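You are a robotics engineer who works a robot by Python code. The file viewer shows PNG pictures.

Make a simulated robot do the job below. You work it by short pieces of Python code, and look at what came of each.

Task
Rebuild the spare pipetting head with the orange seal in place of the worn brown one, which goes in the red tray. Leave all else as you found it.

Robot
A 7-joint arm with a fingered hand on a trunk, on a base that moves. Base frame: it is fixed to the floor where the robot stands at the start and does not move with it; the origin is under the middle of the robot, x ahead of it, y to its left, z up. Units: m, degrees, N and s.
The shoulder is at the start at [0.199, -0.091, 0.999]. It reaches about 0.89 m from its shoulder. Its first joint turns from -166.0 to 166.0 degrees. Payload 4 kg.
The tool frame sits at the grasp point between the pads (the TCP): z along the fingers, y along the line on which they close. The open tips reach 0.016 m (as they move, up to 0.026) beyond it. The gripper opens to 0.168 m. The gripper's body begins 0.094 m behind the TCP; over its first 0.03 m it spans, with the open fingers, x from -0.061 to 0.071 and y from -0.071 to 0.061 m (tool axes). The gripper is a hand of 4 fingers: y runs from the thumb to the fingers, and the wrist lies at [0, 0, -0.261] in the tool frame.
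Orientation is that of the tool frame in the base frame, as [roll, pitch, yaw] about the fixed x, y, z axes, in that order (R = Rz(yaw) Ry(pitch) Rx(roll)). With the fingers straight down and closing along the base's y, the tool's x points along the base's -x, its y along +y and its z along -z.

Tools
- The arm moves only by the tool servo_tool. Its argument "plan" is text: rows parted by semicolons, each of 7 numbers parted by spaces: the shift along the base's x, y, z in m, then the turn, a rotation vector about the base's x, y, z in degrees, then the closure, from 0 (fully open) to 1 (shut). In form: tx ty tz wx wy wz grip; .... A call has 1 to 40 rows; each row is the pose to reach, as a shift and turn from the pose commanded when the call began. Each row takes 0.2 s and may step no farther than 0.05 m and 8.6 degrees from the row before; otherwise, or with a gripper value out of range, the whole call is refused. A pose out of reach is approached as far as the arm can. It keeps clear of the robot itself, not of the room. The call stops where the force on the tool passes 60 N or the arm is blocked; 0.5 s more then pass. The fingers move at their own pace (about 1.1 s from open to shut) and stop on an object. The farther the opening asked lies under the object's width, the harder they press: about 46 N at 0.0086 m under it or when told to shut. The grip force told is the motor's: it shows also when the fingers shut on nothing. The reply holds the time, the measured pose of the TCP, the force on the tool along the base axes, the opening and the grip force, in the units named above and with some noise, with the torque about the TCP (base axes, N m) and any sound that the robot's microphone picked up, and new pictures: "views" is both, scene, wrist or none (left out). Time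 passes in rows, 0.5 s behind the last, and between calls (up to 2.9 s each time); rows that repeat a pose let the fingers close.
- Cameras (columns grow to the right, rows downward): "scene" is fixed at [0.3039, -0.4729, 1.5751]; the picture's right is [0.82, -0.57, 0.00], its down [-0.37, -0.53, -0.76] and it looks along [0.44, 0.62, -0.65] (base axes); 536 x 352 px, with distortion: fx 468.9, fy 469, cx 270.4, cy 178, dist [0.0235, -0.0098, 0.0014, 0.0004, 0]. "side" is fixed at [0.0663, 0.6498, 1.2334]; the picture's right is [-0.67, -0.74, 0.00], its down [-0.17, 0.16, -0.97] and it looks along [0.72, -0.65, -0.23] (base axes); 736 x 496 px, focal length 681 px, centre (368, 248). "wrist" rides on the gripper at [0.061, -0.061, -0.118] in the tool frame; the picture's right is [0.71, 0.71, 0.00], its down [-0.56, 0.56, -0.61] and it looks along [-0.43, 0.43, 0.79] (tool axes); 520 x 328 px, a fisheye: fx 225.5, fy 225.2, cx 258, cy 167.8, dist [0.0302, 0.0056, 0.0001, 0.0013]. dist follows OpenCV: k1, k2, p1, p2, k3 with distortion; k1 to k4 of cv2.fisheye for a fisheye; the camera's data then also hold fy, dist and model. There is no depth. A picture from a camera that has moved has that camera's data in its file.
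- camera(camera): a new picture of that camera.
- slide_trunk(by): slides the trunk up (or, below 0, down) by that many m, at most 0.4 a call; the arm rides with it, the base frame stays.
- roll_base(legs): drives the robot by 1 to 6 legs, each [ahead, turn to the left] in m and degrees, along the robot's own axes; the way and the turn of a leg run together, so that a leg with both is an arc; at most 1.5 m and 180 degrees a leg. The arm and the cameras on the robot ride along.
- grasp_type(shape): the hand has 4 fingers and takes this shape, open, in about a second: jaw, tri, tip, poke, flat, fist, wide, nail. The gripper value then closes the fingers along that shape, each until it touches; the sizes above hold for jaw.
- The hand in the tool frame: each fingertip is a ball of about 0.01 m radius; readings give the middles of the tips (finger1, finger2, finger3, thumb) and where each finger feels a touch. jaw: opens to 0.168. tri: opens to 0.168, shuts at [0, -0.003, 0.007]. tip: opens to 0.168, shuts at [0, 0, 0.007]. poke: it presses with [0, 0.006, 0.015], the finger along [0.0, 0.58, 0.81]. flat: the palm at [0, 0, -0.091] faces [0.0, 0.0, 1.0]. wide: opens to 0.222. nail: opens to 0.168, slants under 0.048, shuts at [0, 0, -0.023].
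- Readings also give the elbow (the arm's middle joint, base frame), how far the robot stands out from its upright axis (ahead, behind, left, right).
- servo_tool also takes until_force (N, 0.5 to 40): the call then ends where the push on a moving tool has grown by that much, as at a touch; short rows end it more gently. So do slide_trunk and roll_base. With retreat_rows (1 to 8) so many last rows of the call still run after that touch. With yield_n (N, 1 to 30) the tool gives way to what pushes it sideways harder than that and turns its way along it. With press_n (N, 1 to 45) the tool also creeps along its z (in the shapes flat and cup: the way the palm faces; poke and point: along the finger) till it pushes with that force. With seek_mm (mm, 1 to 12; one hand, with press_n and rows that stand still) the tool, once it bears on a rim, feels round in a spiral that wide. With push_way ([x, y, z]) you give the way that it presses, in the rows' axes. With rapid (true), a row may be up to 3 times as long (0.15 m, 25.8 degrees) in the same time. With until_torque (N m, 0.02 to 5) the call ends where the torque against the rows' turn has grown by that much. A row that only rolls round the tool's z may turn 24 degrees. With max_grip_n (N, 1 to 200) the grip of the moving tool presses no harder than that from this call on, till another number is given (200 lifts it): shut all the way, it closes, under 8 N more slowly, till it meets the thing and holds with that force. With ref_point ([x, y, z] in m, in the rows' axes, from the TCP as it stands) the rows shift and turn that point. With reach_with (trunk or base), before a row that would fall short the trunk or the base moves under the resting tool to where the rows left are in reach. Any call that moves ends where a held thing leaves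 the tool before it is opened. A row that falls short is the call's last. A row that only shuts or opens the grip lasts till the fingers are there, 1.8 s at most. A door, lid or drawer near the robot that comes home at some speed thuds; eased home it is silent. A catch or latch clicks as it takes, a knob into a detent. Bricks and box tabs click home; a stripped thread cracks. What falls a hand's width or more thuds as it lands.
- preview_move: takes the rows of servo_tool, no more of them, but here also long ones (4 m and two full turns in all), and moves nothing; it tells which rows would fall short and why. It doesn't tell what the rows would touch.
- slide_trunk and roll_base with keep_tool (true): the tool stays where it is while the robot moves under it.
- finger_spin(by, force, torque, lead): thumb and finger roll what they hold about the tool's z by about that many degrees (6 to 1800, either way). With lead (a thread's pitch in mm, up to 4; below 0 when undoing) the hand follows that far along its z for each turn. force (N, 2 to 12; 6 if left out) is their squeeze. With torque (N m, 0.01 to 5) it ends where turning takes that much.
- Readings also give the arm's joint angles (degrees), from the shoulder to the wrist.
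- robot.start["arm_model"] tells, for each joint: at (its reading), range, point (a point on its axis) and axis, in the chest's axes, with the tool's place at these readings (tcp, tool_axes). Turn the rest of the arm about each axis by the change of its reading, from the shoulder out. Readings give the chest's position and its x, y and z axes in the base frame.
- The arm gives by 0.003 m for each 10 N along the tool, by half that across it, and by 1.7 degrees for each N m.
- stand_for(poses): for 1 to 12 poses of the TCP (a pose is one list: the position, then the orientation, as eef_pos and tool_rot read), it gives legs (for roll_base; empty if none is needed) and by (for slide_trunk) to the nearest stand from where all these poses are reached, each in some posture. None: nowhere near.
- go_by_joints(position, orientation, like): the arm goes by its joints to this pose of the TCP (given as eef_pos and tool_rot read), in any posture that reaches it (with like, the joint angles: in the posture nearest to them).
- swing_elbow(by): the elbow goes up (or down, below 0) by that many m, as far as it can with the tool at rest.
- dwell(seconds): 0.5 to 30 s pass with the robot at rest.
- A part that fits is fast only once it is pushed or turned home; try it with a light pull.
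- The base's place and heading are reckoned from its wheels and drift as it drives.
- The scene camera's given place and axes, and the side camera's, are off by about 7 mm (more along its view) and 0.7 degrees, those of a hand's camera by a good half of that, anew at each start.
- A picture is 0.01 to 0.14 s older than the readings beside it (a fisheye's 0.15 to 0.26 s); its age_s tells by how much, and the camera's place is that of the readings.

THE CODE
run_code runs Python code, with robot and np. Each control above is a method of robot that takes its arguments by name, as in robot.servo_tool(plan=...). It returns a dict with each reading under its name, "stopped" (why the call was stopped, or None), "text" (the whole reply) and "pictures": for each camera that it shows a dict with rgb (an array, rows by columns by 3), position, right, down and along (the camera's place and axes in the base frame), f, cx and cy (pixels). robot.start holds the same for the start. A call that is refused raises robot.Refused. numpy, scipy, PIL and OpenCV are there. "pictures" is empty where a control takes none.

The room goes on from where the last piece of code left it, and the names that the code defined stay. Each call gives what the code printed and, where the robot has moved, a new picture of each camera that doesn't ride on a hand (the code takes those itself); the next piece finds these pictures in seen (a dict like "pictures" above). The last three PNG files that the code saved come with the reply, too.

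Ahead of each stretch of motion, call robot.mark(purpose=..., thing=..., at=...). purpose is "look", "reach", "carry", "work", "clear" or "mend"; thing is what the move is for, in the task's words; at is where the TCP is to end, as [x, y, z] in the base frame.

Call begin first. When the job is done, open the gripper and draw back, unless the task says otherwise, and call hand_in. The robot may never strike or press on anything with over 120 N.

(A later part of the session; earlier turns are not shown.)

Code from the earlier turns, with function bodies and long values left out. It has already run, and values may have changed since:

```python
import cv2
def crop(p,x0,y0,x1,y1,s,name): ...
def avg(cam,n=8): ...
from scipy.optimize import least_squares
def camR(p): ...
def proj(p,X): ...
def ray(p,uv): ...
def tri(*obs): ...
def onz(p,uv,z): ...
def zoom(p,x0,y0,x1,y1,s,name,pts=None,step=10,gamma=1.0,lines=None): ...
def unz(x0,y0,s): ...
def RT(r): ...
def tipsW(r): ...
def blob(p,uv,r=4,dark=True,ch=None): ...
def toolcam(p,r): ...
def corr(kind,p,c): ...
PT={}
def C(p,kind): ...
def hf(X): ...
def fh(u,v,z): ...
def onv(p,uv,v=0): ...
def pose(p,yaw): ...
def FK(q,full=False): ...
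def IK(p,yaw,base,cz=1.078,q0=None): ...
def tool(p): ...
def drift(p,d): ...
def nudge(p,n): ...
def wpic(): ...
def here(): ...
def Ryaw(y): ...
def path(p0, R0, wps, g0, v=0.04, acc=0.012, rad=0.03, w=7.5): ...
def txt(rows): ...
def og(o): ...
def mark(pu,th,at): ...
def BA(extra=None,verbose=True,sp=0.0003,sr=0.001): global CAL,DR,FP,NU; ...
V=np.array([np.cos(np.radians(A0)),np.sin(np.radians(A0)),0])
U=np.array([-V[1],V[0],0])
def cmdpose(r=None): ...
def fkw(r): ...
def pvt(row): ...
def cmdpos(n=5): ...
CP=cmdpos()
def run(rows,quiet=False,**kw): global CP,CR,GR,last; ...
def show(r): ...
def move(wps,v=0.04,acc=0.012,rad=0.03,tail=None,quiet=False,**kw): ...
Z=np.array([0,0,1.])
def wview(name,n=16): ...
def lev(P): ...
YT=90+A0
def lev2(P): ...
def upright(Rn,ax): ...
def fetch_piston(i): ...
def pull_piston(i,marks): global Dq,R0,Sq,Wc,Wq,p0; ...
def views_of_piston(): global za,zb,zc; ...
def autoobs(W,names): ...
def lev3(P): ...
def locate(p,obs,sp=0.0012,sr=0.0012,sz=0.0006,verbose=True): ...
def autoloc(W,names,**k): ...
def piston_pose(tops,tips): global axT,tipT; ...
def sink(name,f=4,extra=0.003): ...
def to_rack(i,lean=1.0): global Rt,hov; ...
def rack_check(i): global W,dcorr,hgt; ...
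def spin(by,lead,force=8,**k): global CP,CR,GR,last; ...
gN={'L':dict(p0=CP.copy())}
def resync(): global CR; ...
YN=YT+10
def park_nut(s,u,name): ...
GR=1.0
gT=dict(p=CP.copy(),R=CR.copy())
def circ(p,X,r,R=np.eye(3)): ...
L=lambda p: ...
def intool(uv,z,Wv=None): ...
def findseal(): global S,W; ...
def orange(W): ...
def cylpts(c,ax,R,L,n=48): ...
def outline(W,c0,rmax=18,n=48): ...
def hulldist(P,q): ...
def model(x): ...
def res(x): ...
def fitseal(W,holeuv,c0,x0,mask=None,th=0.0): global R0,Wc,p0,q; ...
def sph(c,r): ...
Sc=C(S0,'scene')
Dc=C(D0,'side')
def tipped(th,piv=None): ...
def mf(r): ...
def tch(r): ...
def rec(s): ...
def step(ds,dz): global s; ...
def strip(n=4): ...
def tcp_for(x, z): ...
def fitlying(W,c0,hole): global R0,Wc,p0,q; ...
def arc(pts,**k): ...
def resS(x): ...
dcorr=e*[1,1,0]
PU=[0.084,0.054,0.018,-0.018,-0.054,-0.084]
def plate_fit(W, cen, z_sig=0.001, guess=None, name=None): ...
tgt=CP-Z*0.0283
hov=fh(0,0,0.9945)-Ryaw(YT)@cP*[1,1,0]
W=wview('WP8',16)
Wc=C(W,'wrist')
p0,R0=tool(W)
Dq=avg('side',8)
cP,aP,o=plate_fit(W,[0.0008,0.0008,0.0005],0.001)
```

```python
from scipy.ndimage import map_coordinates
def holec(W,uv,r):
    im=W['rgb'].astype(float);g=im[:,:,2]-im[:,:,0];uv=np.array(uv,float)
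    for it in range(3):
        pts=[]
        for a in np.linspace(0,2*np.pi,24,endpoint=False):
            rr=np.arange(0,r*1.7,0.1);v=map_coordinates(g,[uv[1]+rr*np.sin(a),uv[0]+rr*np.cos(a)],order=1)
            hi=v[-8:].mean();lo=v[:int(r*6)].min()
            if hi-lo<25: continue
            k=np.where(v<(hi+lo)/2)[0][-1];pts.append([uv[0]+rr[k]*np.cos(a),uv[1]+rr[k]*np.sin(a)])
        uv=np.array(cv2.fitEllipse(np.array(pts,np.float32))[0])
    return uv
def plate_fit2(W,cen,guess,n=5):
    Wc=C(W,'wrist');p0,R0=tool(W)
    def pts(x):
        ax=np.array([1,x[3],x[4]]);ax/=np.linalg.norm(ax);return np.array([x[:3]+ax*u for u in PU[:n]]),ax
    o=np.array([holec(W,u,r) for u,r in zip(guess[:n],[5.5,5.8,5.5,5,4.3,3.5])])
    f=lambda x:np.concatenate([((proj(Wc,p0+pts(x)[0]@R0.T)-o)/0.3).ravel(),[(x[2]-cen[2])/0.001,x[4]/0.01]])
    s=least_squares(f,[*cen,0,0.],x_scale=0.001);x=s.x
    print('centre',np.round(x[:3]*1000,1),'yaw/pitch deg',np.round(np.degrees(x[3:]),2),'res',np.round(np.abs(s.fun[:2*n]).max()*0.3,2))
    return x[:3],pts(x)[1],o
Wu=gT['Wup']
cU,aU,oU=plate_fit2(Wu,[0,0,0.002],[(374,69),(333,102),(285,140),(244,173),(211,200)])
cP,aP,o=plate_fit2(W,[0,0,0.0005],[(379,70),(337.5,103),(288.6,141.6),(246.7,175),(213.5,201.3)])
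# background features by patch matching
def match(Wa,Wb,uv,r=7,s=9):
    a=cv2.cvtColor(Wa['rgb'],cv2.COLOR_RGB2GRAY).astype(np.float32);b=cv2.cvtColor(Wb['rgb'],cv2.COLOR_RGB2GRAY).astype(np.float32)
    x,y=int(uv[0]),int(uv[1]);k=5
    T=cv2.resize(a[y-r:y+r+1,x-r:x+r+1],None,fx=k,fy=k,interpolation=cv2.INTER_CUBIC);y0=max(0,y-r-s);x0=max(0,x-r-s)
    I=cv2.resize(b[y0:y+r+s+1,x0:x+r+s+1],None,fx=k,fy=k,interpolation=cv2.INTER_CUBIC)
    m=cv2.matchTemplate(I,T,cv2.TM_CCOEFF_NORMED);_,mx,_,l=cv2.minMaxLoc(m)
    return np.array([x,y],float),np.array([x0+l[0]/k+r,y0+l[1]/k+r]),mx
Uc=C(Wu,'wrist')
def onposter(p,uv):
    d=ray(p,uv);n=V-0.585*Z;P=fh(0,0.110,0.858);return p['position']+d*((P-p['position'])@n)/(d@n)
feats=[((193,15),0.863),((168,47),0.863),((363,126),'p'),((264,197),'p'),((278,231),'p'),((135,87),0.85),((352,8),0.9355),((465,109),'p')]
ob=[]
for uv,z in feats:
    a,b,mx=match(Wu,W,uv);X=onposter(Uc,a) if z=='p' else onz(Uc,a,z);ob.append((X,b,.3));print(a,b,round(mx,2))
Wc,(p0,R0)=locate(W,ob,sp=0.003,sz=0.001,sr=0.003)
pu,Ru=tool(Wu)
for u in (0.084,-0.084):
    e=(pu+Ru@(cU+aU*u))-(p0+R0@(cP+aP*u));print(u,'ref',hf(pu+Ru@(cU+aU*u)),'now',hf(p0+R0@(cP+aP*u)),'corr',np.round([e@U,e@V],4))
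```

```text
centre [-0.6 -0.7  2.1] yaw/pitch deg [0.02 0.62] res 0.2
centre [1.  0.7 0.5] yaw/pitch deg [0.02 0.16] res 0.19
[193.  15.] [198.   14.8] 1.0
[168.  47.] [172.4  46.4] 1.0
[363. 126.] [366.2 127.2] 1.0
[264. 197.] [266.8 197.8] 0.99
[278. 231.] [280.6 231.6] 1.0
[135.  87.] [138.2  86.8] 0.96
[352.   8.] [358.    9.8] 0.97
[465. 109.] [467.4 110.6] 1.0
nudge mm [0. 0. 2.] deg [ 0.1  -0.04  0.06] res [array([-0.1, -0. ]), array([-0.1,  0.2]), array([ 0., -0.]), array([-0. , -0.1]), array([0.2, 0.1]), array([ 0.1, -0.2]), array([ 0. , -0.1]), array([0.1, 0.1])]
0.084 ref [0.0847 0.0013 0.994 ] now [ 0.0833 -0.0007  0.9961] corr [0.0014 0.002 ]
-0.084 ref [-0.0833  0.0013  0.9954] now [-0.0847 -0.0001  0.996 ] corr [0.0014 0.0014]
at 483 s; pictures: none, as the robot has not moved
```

```python
d=0.0011*U+0.0012*V;c0=CP.copy()
mark('carry','blue plate',c0+d-Z*0.0265)
move([(c0+d-Z*0.004,),(c0+d-Z*0.031,)],v=0.0035,rad=0.001,until_force=4.5)
W=wview('WP9',12);Wc=C(W,'wrist');p0,R0=tool(W);Dq=avg('side',8)
zoom(W,0,0,520,328,2.5,'a.png',step=20)
zoom(Dq,280,250,430,350,8,'b.png',pts=proj(Dc,[PT[k] for k in ('plFL','plFR','plBL')]))
```

```text
CMD [0.6999 0.0962 0.984 ] uvz [0.0002 0.0004 0.984 ] cam [0.7    0.0951 0.9838] | clock: 484.9 | eef_pos: [0.7014, 0.096, 0.9854] | tool_rot: [179.9, 0.0, 97.5] | contact_force: [0.4, 0.1, 0.6] | ft_torque: [-0.08, 0.0, 0.0] | opening: 0.0348 | grasp_force: 18.0 | fingertips: [[0.1102, 0.0002, -0.001], [0.0, 0.0233, 0.0067], [-0.105, 0.0001, 0.0009], [0.0003, -0.0248, 0.0048]] | touch: [-, [0.0003, 0.0177, 0.0067], [-0.0972, -0.0003, -0.0001], [-0.0007, -0.0184, 0.0056]] | joint angles: [22.5, -3.4, -1.0, 117.8, 0.0, 63.0, -20.5] | joints allow a turn about the tool's z of: [210.0, -160.0] | chest position: [0.1853,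 0.2059, 1.0787] | stopped in row 5: the force on the tool changed by as much as was asked; the commanded pose now lies on the row's line, as far along as the tool got
at 485 s; pictures: scene, side, a.png, b.png
```

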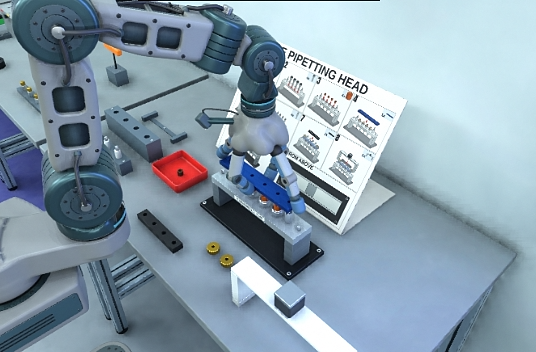

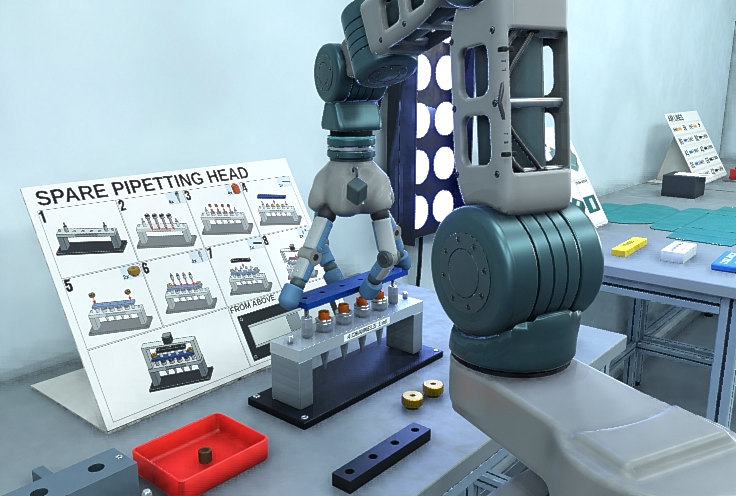

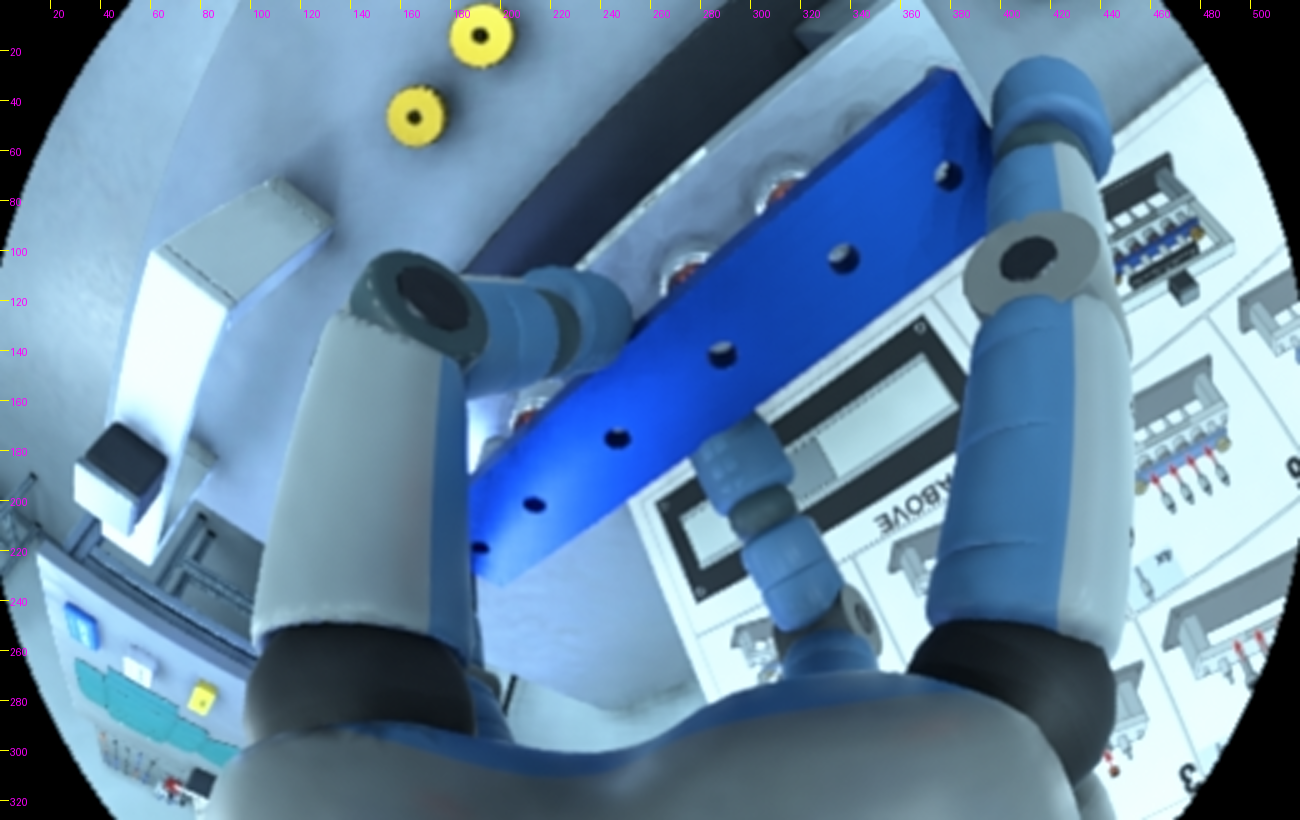

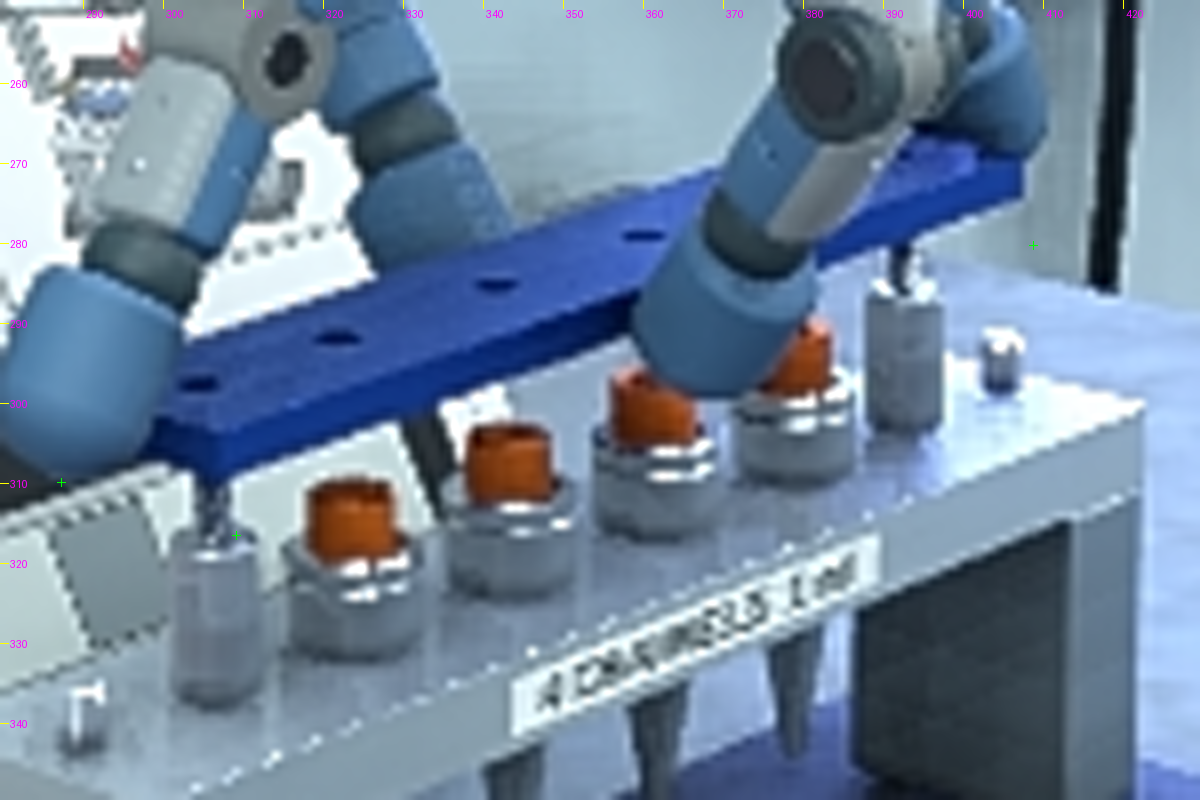

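```python
Sq=avg('scene',12);Dq=avg('side',12)
cP,aP,o=plate_fit2(W,[0,0,0.0005],[(379,70),(337.5,103),(288.6,141.6),(246.7,175),(213.5,201.3)])
ob=[]
for uv,z in feats:
    X=onposter(Uc,np.array(uv,float)) if z=='p' else onz(Uc,np.array(uv,float),z)
    pr=proj(C(W,'wrist'),X)[0]
    # match around the predicted place
    a=cv2.cvtColor(Wu['rgb'],cv2.COLOR_RGB2GRAY);a,b,mx=match(Wu,W,uv,r=6,s=12)
    if mx>0.9 and np.abs(b-pr).max()<4: ob.append((X,b,.3))
Wc,(p0,R0)=locate(W,ob,sp=0.003,sz=0.001,sr=0.003)
for u in (0.084,-0.084): print('now',hf(p0+R0@(cP+aP*u)))
zt=(p0+R0@cP)[2]
hs=[blob(Dq,uv,3.6,True,ch=lambda im:im[:,:,2]) for uv in [(304.4,297.5),(321.7,291.7),(341.2,285.2),(360,279)]]
print(np.round(hs,1),np.round(proj(Dc,[fh(u,0,zt) for u in PU[:4]]),1))
zoom(Sq,210,150,310,230,12,'a.png',pts=proj(Sc,[fh(u,0,zt) for u in PU]),gamma=0.8)
zoom(Dq,290,255,415,325,10,'b.png',pts=proj(Dc,[fh(u,0,zt) for u in PU]+[fh(u,0,0.9625) for u in (0.084,-0.084)]+[fh(u,v,zt) for u in (0.0975,-0.0975) for v in (-0.0183,)]),gamma=0.8)
zoom(Wu,300,20,420,130,9,'c.png')
```

```text
centre [1.1 0.7 0.3] yaw/pitch deg [-0.11  0.19] res 0.11
nudge mm [1.2 1.  1.9] deg [-0.18  0.06  0.05] res [array([-0.4,  0.5]), array([-0.1,  0.4]), array([-0.4,  0.3]), array([-0.2, -0. ]), array([-0.3, -0.3]), array([0.7, 0.3]), array([ 0.9, -1. ]), array([-0.3,  0.1])]
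now [0.0856 0.0025 0.9856]
now [-0.0824  0.0033  0.9865]
[[304.3 297.6]
 [321.7 291.8]
 [341.5 285.2]
 [359.9 279. ]] [[305.9 296.4]
 [323.4 290.6]
 [343.1 284.1]
 [361.7 277.9]]
at 485 s; pictures: a.png, b.png, c.png
```

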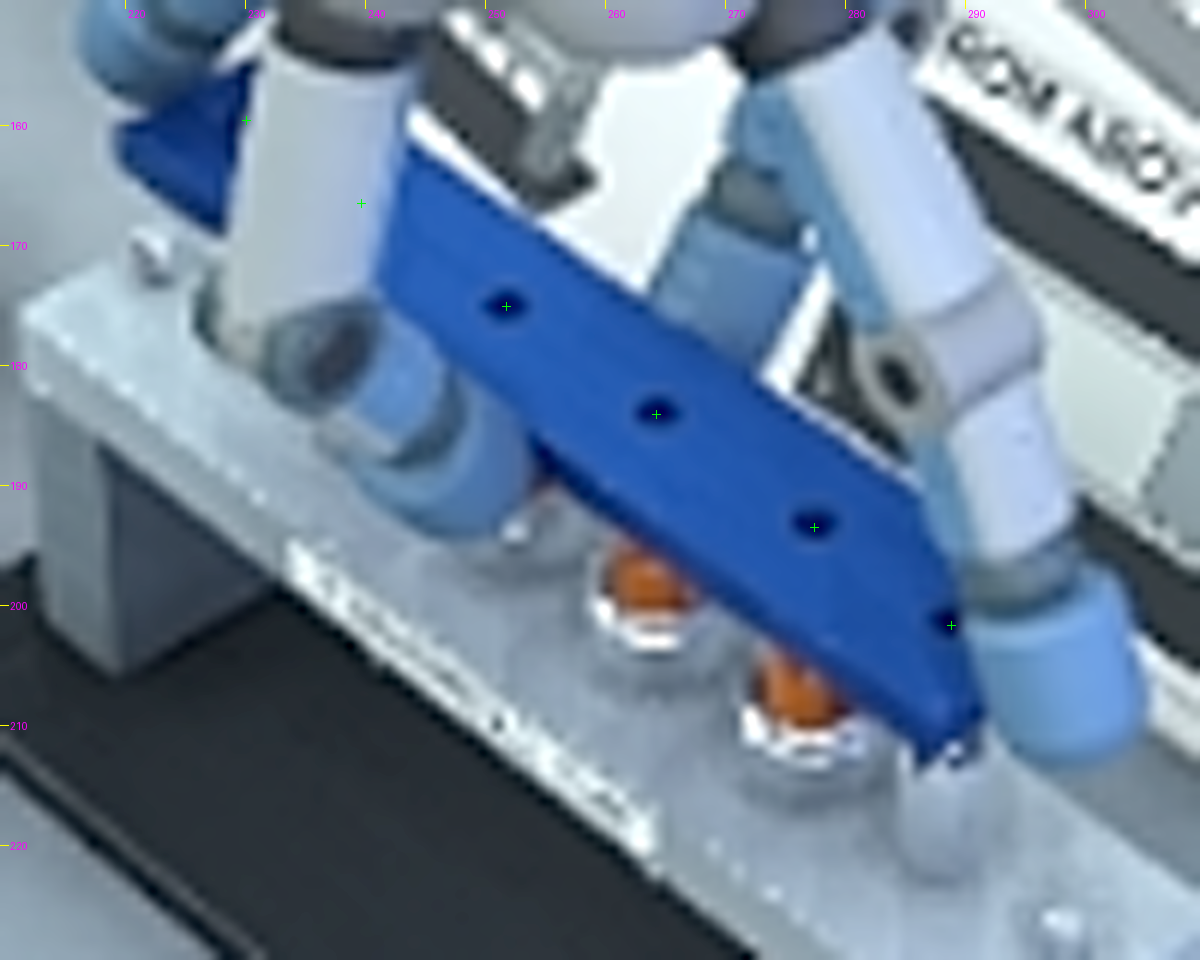

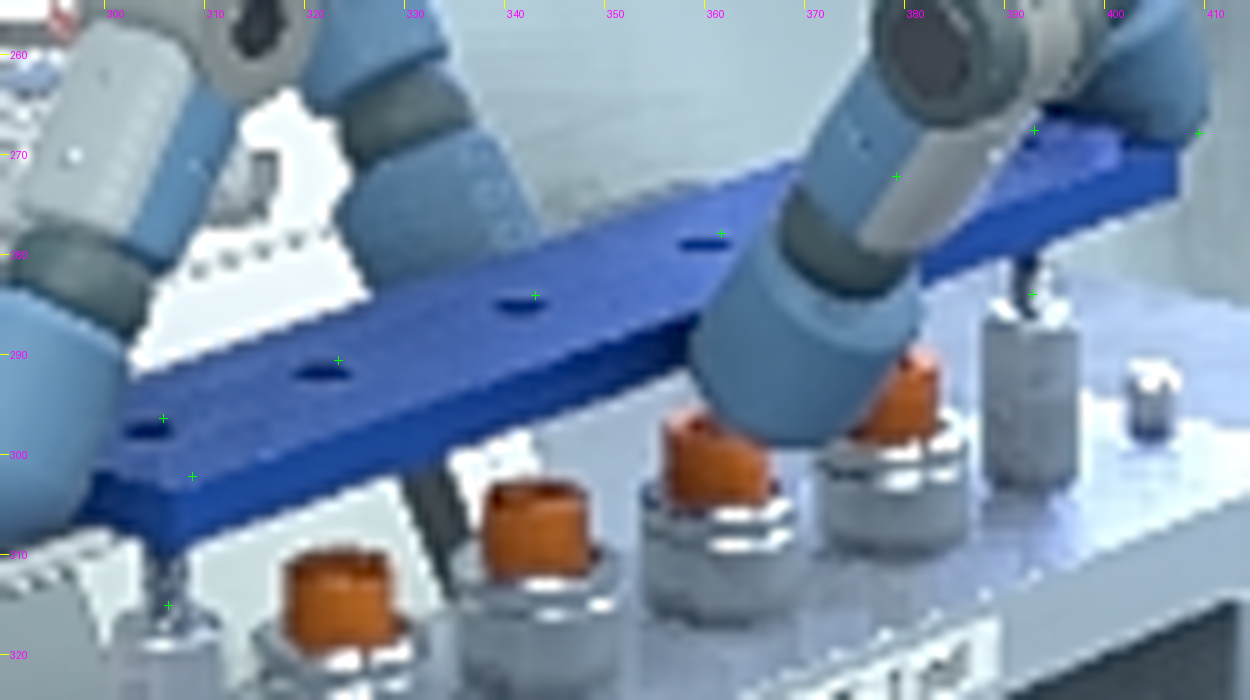

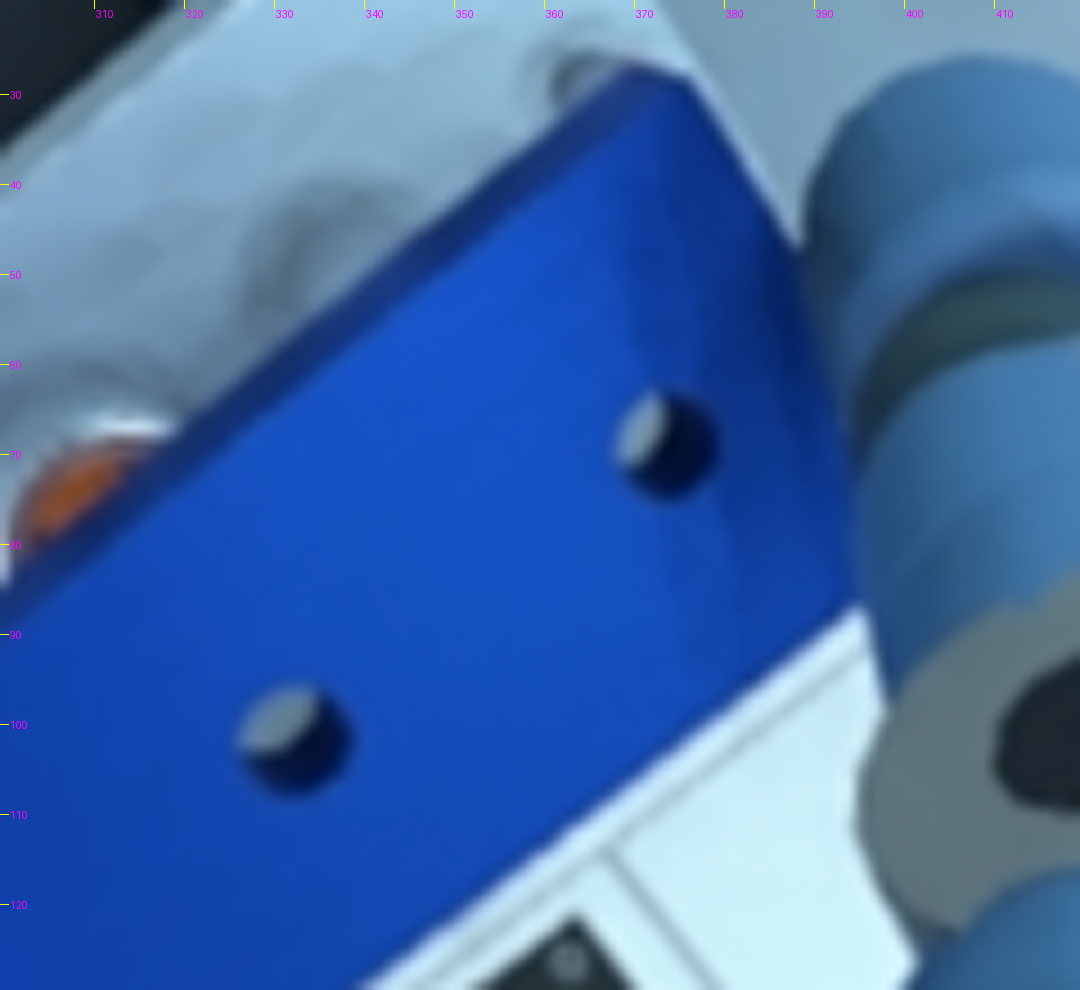

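```python
d=-0.0009*U-0.0016*V;c0=CP.copy()
mark('carry','blue plate',c0+d-Z*0.016)
rows=[[*(d*0.5+Z*0.0012),0,0,0,GR],[*(d+Z*0.0012),0,0,0,GR]]+[[*(d-Z*h),0,0,0,GR] for h in (0,0.0012,0.0028,0.005,0.008,0.011,0.0135,0.0155,0.017,0.0185,0.02)]
run(rows,until_force=4)
W=wview('WP10',12);Wc=C(W,'wrist');p0,R0=tool(W);Dq=avg('side',8)
zoom(W,0,0,520,328,2.5,'a.png',step=20)
zoom(Dq,280,250,430,350,8,'b.png',pts=proj(Dc,[PT[k] for k in ('plFL','plFR','plBL')]))
```

```text
CMD [0.6984 0.0951 0.9693] uvz [-0.0007 -0.0012  0.9693] cam [0.6985 0.0943 0.9697] | clock: 487.8 | eef_pos: [0.6995, 0.0954, 0.9701] | tool_rot: [179.6, 0.4, 97.3] | contact_force: [0.5, -0.9, -0.7] | ft_torque: [-0.09, 0.02, -0.06] | opening: 0.0353 | grasp_force: 18.0 | fingertips: [[0.1102, 0.0002, -0.001], [0.0001, 0.0233, 0.0055], [-0.105, 0.0001, 0.0009], [-0.0005, -0.0248, 0.0063]] | touch: [-, [-0.0001, 0.0175, 0.0055], [-0.0971, -0.0002, 0.0024], [0.0001, -0.0185, 0.0062]] | joint angles: [22.5, -3.5, -0.4, 120.4, 0.4, 59.5, -20.6] | joints allow a turn about the tool's z of: [210.0, -160.0] | chest position: [0.1855, 0.2058, 1.0787] | stopped in row 12: the force on the tool changed by as much as was asked; the commanded pose now lies on the row's line, as far along as the tool got
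at 488 s; pictures: scene, side, a.png, b.png
```

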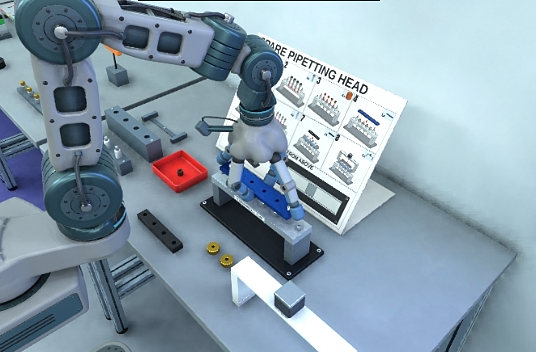

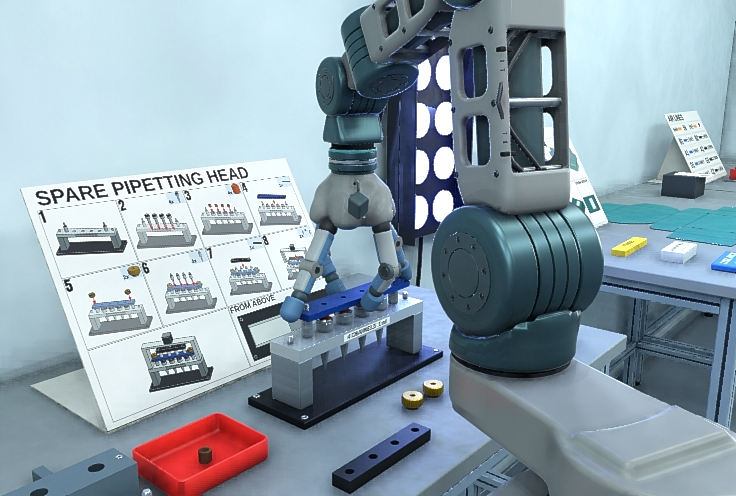

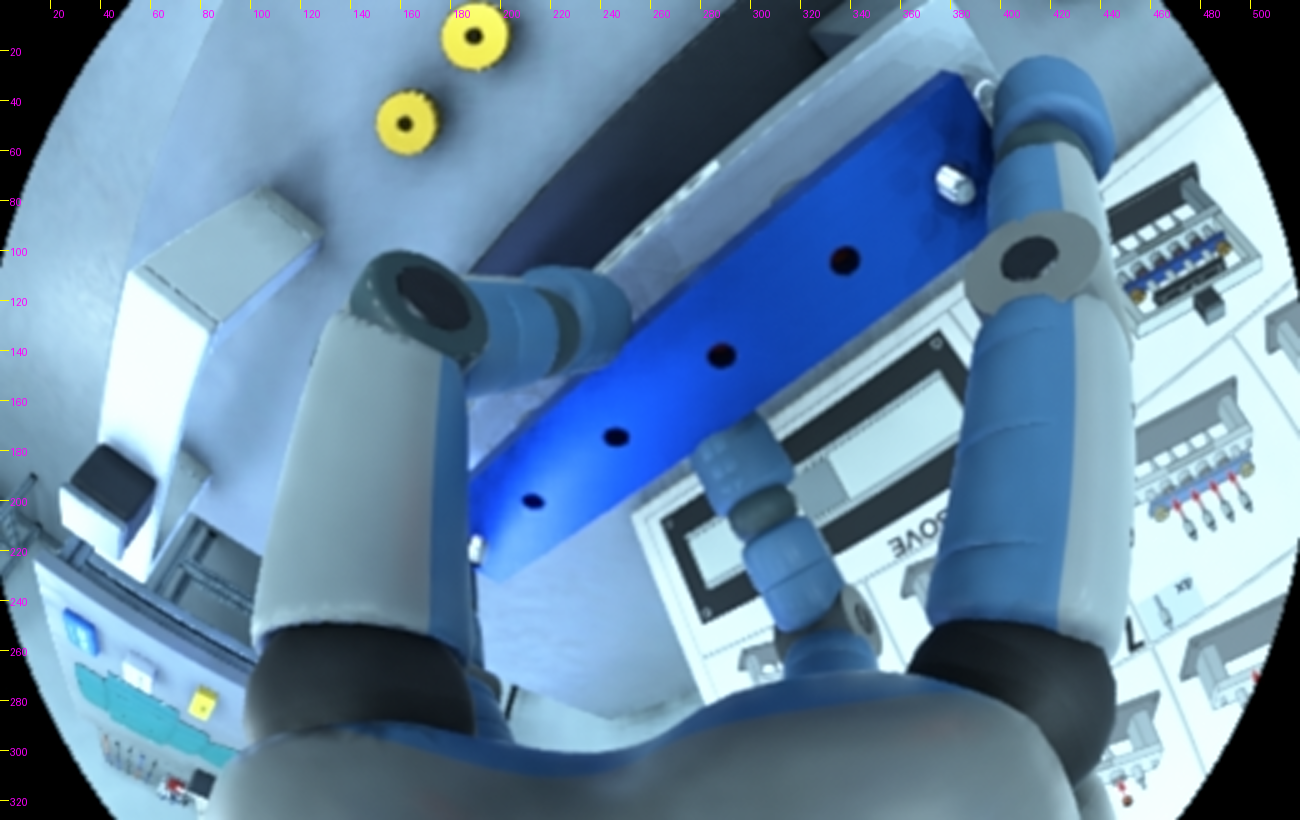

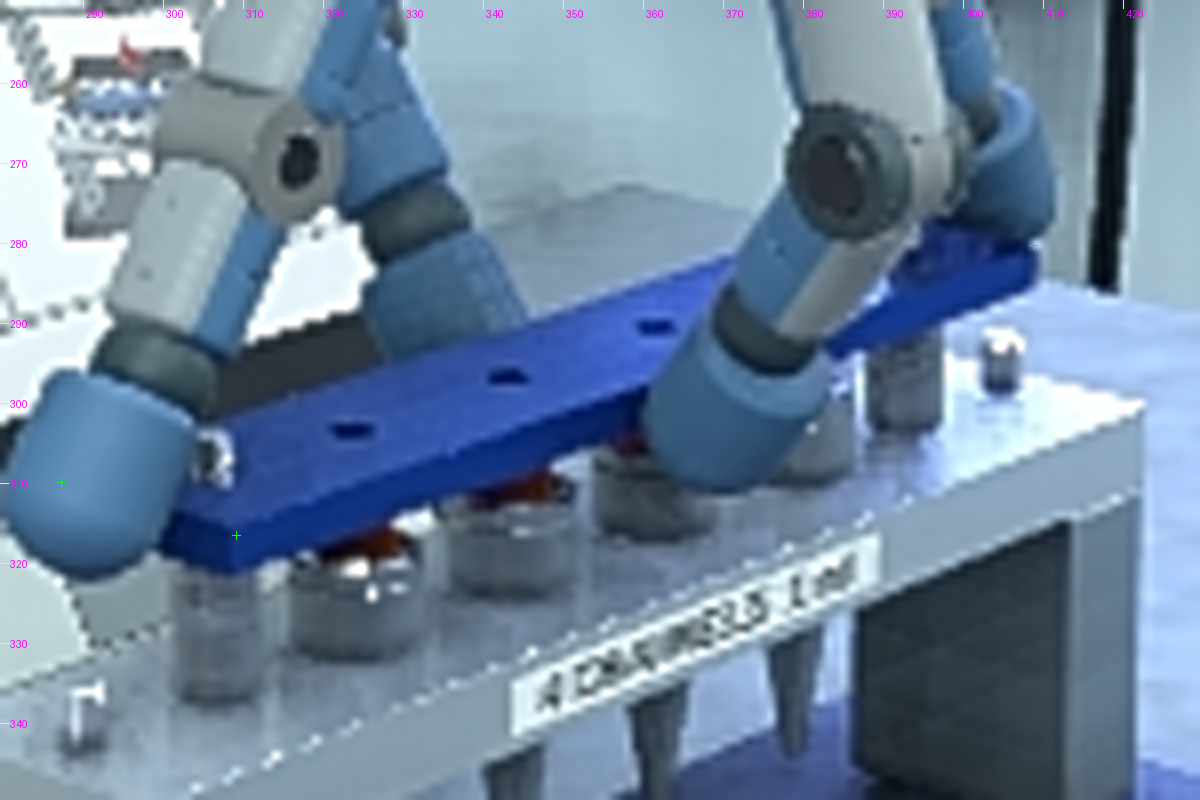

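```python
c0=CP.copy()
mark('clear','blue plate',c0+Z*0.04)
run([[0,0,0,0,0,0,og(0.05)]],quiet=True)
hov=gN['R']['park']+Z*0.026
mark('reach','nut',gN['R']['park'])
move([(c0+Z*0.04,None,None,0.02),(fh(-0.028,-0.105,1.0),YN,og(0.04)),(hov,None,None,0.022)],v=0.035,rad=0.025)
W=wview('WN6',12);Wc=C(W,'wrist');p0,R0=tool(W);Dq=avg('side',8)
zoom(W,0,0,520,328,2.5,'a.png',step=20)
zoom(Dq,280,250,430,350,8,'b.png',pts=proj(Dc,[PT[k] for k in ('plFL','plFR','plBL')]))
zoom(gN['R']['Wp'],130,20,400,260,4,'c.png',step=20)
print(gN['R'].keys())
```

```text
CMD [0.5969 0.0545 0.8928] uvz [-0.028  -0.107   0.8928] cam [0.5959 0.0523 0.8919] | clock: 491.8 | eef_pos: [0.597, 0.0534, 0.8929] | tool_rot: [179.5, 0.1, 107.1] | contact_force: [0.2, -0.3, -0.3] | ft_torque: [0.01, 0.01, 0.03] | opening: 0.0394 | grasp_force: 0.1 | fingertips: [[0.1243, -0.0001, -0.0129], [0.0001, 0.0291, 0.0066], [-0.1245, 0.0003, -0.0126], [0.0004, -0.0298, 0.0072]] | joint angles: [33.1, -4.5, -7.6, 146.2, -0.3, 40.9, -39.5] | joints allow a turn about the tool's z of: [230.0, -150.0] | chest position: [0.1853, 0.2059, 1.0788]
dict_keys(['p0', 'off', 'W', 'park', 'Wp'])
at 492 s; pictures: scene, side, a.png, b.png, c.png
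```

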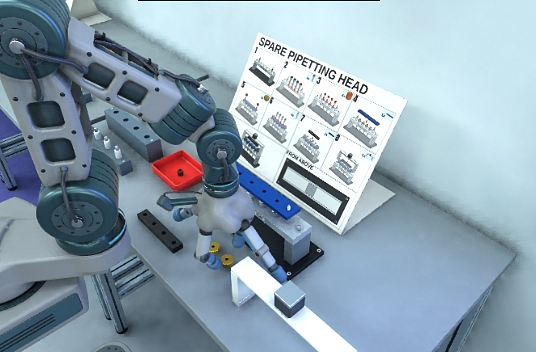

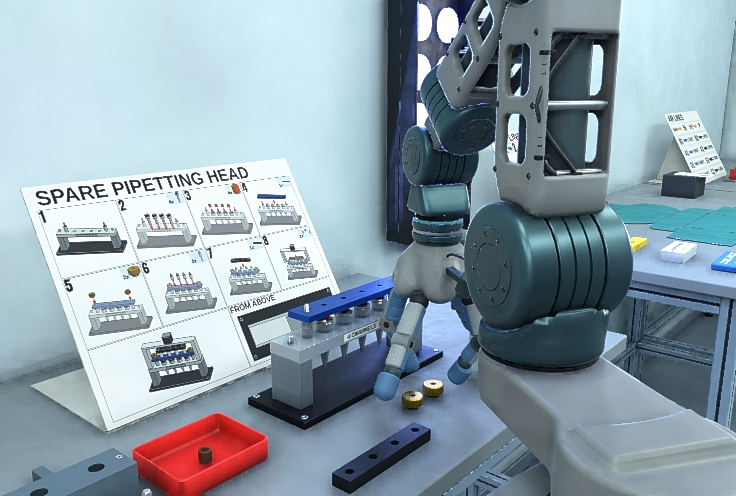

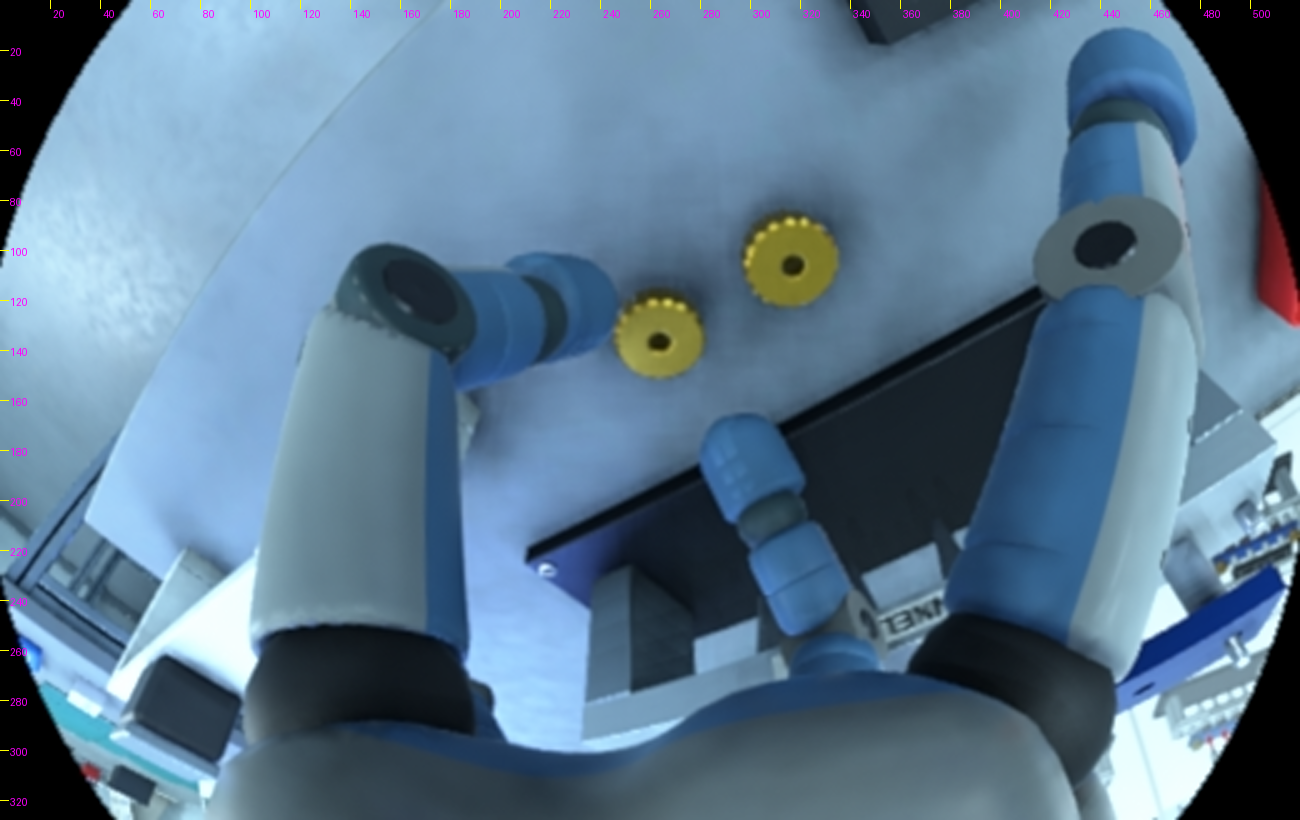

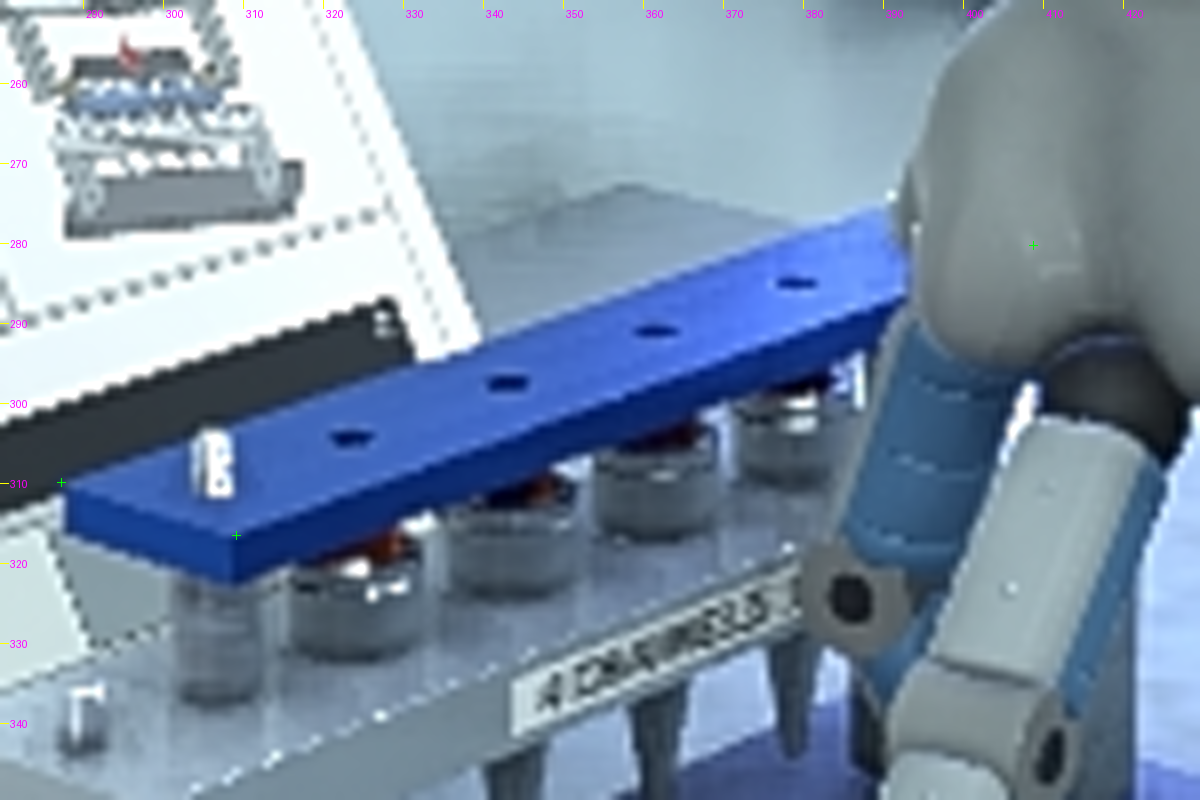

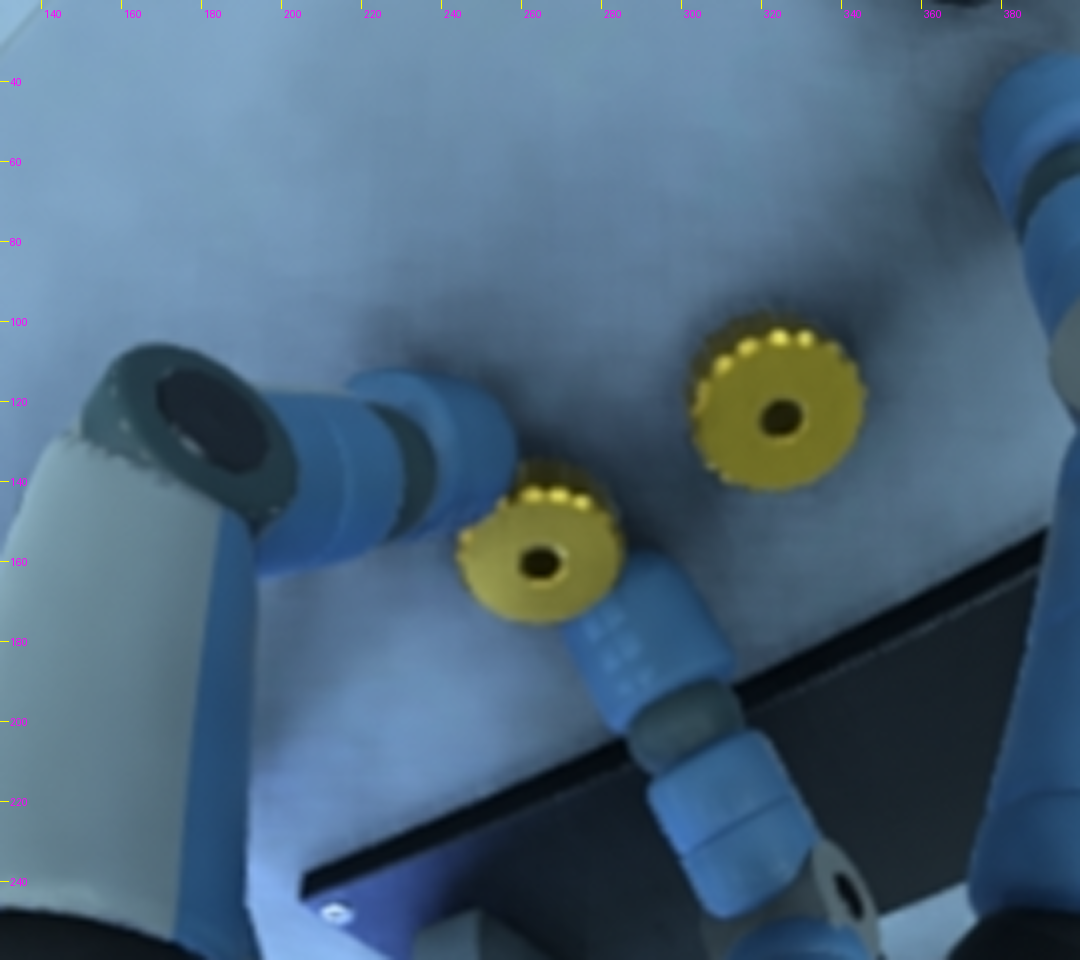

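```python
def nutpx(W,uv): return blob(W,uv,8,True,ch=lambda im:im[:,:,1])
def grab_nut(uv,name):
    global W,Wc,p0,R0,topN
    uv=nutpx(W,uv);X=onz(Wc,uv,0.8662);print(uv,hf(X),R0.T@(X-p0))
    tgt=CP+(X-p0)*[1,1,0]*0.8;tgt[2]=0.8685
    mark('reach',name,tgt)
    move([(tgt+Z*0.012,),(tgt,)],v=0.007,rad=0.004,until_force=4)
    run([[0,0,-0.0008,0,0,0,og(0.014)],[0,0,-0.0018,0,0,0,og(0.014)],[0,0,-0.0018,0,0,0,og(0.014)]],max_grip_n=10)
    W=wview('WNg'+name,12);Wc=C(W,'wrist');p0,R0=tool(W)
    zoom(W,200,100,340,220,8,'a.png')
grab_nut((263.6,136.3),'right nut')
```

```text
[263.16776793 136.30265915] [-0.0284 -0.1086  0.8662] [ 0.00081913 -0.00120558  0.02629508]
CMD [0.596  0.0549 0.8684] uvz [-0.0275 -0.1079  0.8684] cam [0.5955 0.0556 0.8679] | clock: 493.6 | eef_pos: [0.5963, 0.0555, 0.8674] | tool_rot: [179.5, 0.1, 107.1] | contact_force: [-0.5, -0.3, 1.2] | ft_torque: [-0.01, 0.02, 0.01] | opening: 0.0396 | grasp_force: 0.0 | fingertips: [[0.1243, -0.0001, -0.0129], [0.0001, 0.0291, 0.0066], [-0.1245, 0.0003, -0.0126], [0.0004, -0.029, 0.007]] | touch: [-, -, -, [0.0015, -0.0311, 0.0179]] | joint angles: [39.6, -16.2, -2.0, 147.1, -0.2, 34.5, -34.3] | joints allow a turn about the tool's z of: [200.0, -150.0] | chest position: [0.1852, 0.2059, 1.0789] | stopped in row 4: the force on the tool changed by as much as was asked; the commanded pose now lies on the row's line, as far along as the tool got
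CMD [0.596  0.0549 0.8666] uvz [-0.0275 -0.1079  0.8666] cam [0.596  0.0551 0.8684] | clock: 495.1 | eef_pos: [0.5964, 0.0562, 0.8672] | tool_rot: [179.5, 0.0, 107.1] | contact_force: [0.1, -0.3, 3.8] | ft_torque: [-0.02, 0.0, 0.0] | opening: 0.0236 | grasp_force: 9.9 | fingertips: [[0.107, 0.0006, -0.0007], [0.0001, 0.0198, 0.006], [-0.1073, 0.0004, 0.0008], [0.0005, -0.0196, 0.0066]] | touch: [-, [-0.0004, 0.0141, 0.0069], -, [0.0006, -0.0135, 0.0078]] | joint angles: [41.3, -19.4, -1.3, 146.8, -0.2, 34.0, -32.9] | joints allow a turn about the tool's z of: [200.0, -150.0] | chest position: [0.1862, 0.2057, 1.0804]
at 495 s; pictures: scene, side, a.png
```

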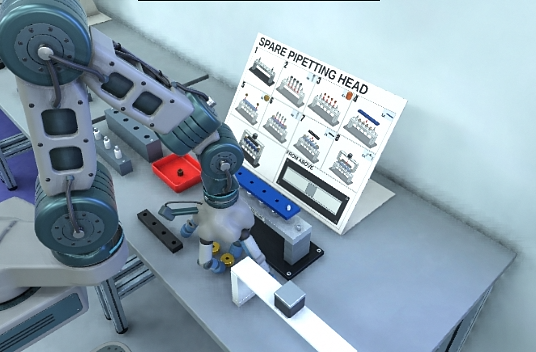

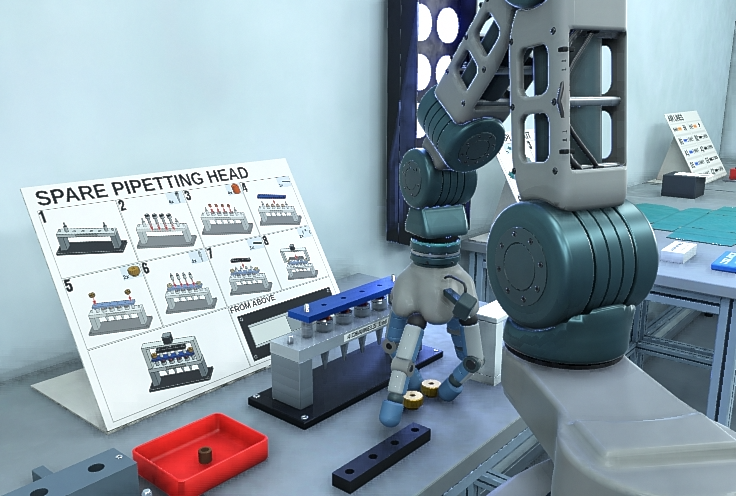

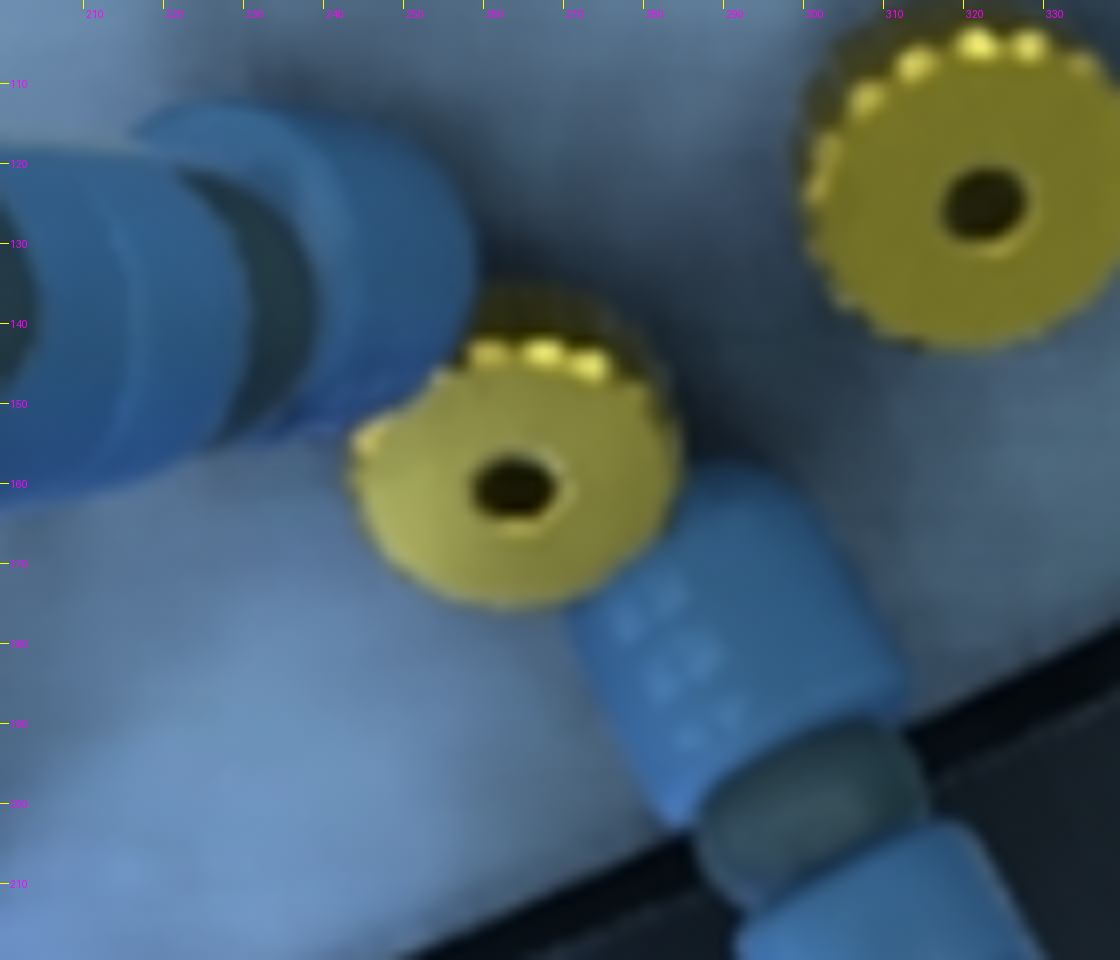

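```python
def nut_to_stud(u,name,yaw=YN):
    global W,Wc,p0,R0,topN,Dq,Sq,dcorr
    topN=intool(nutpx(W,(264,160.5)),0.001);print('topN',topN)
    hov=fh(u,0,1.0005)-Ryaw(yaw)@topN*[1,1,0]
    mark('carry',name,hov-Z*0.008)
    move([(CP+Z*0.01,None,None,0.008),(CP*[1,1,0]+Z*1.025,),(hov+Z*0.025,yaw),(hov,None,None,0.01)],v=0.035,acc=0.011,rad=0.025)
    stud_check(u)
def stud_check(u):
    global W,Wc,p0,R0,topN,Dq,Sq,dcorr
    W=wview('WNh',16);Dq=avg('side',8);Sq=avg('scene',8)
    Wc=C(W,'wrist');ob=[]
    for k in ['ph0','ph1','ph2','ph3']:
        uv=proj(Wc,PT[k])[0]
        if 12<uv[0]<420 and 12<uv[1]<260: ob.append((k,uv))
    zoom(W,0,0,520,328,2.5,'a.png',step=20,pts=[uv for k,uv in ob]+list(proj(Wc,[PT[k] for k in ('plFL','plFR','plBL','plBR')])))
    p0,R0=tool(W);topN=intool(nutpx(W,(264,160.5)),0.001);print('topN',topN,ob)
    c=proj(Dc,fh(u,0,0.985))[0].astype(int)
    zoom(Dq,c[0]-30,c[1]-28,c[0]+30,c[1]+25,16,'b.png',pts=proj(Dc,[fh(u,0,0.977),p0+R0@topN,p0+R0@(topN+[0,0,0.016])]))
nut_to_stud(-0.084,'right nut')
```

```text
topN [-0.00125395  0.00073676  0.001     ]
CMD [0.7092 0.0136 1.0005] uvz [-0.0829 -0.0009  1.0005] cam [0.7088 0.0127 1.0015] | clock: 498.1 | eef_pos: [0.7086, 0.013, 1.0004] | tool_rot: [179.5, -0.1, 107.1] | contact_force: [0.4, -0.7, -0.1] | ft_torque: [-0.01, -0.03, -0.02] | opening: 0.0236 | grasp_force: 10.3 | fingertips: [[0.0978, -0.0008, 0.0039], [0.0001, 0.0198, 0.006], [-0.0976, -0.0003, 0.0044], [0.0005, -0.0196, 0.0066]] | touch: [-, [-0.0002, 0.0126, 0.0065], -, [0.0, -0.012, 0.0064]] | joint angles: [39.4, -14.9, 5.6, 106.8, -0.6, 67.2, -35.1] | joints allow a turn about the tool's z of: [220.0, -140.0] | chest position: [0.1865, 0.2055, 1.0803]
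topN [-0.00133468  0.00075864  0.001     ] [('ph1', array([385.80091583,  65.49987193])), ('ph2', array([342.76424974,  89.39571858])), ('ph3', array([298.58606887, 114.81476082]))]
at 498 s; pictures: scene, side, a.png, b.png
```

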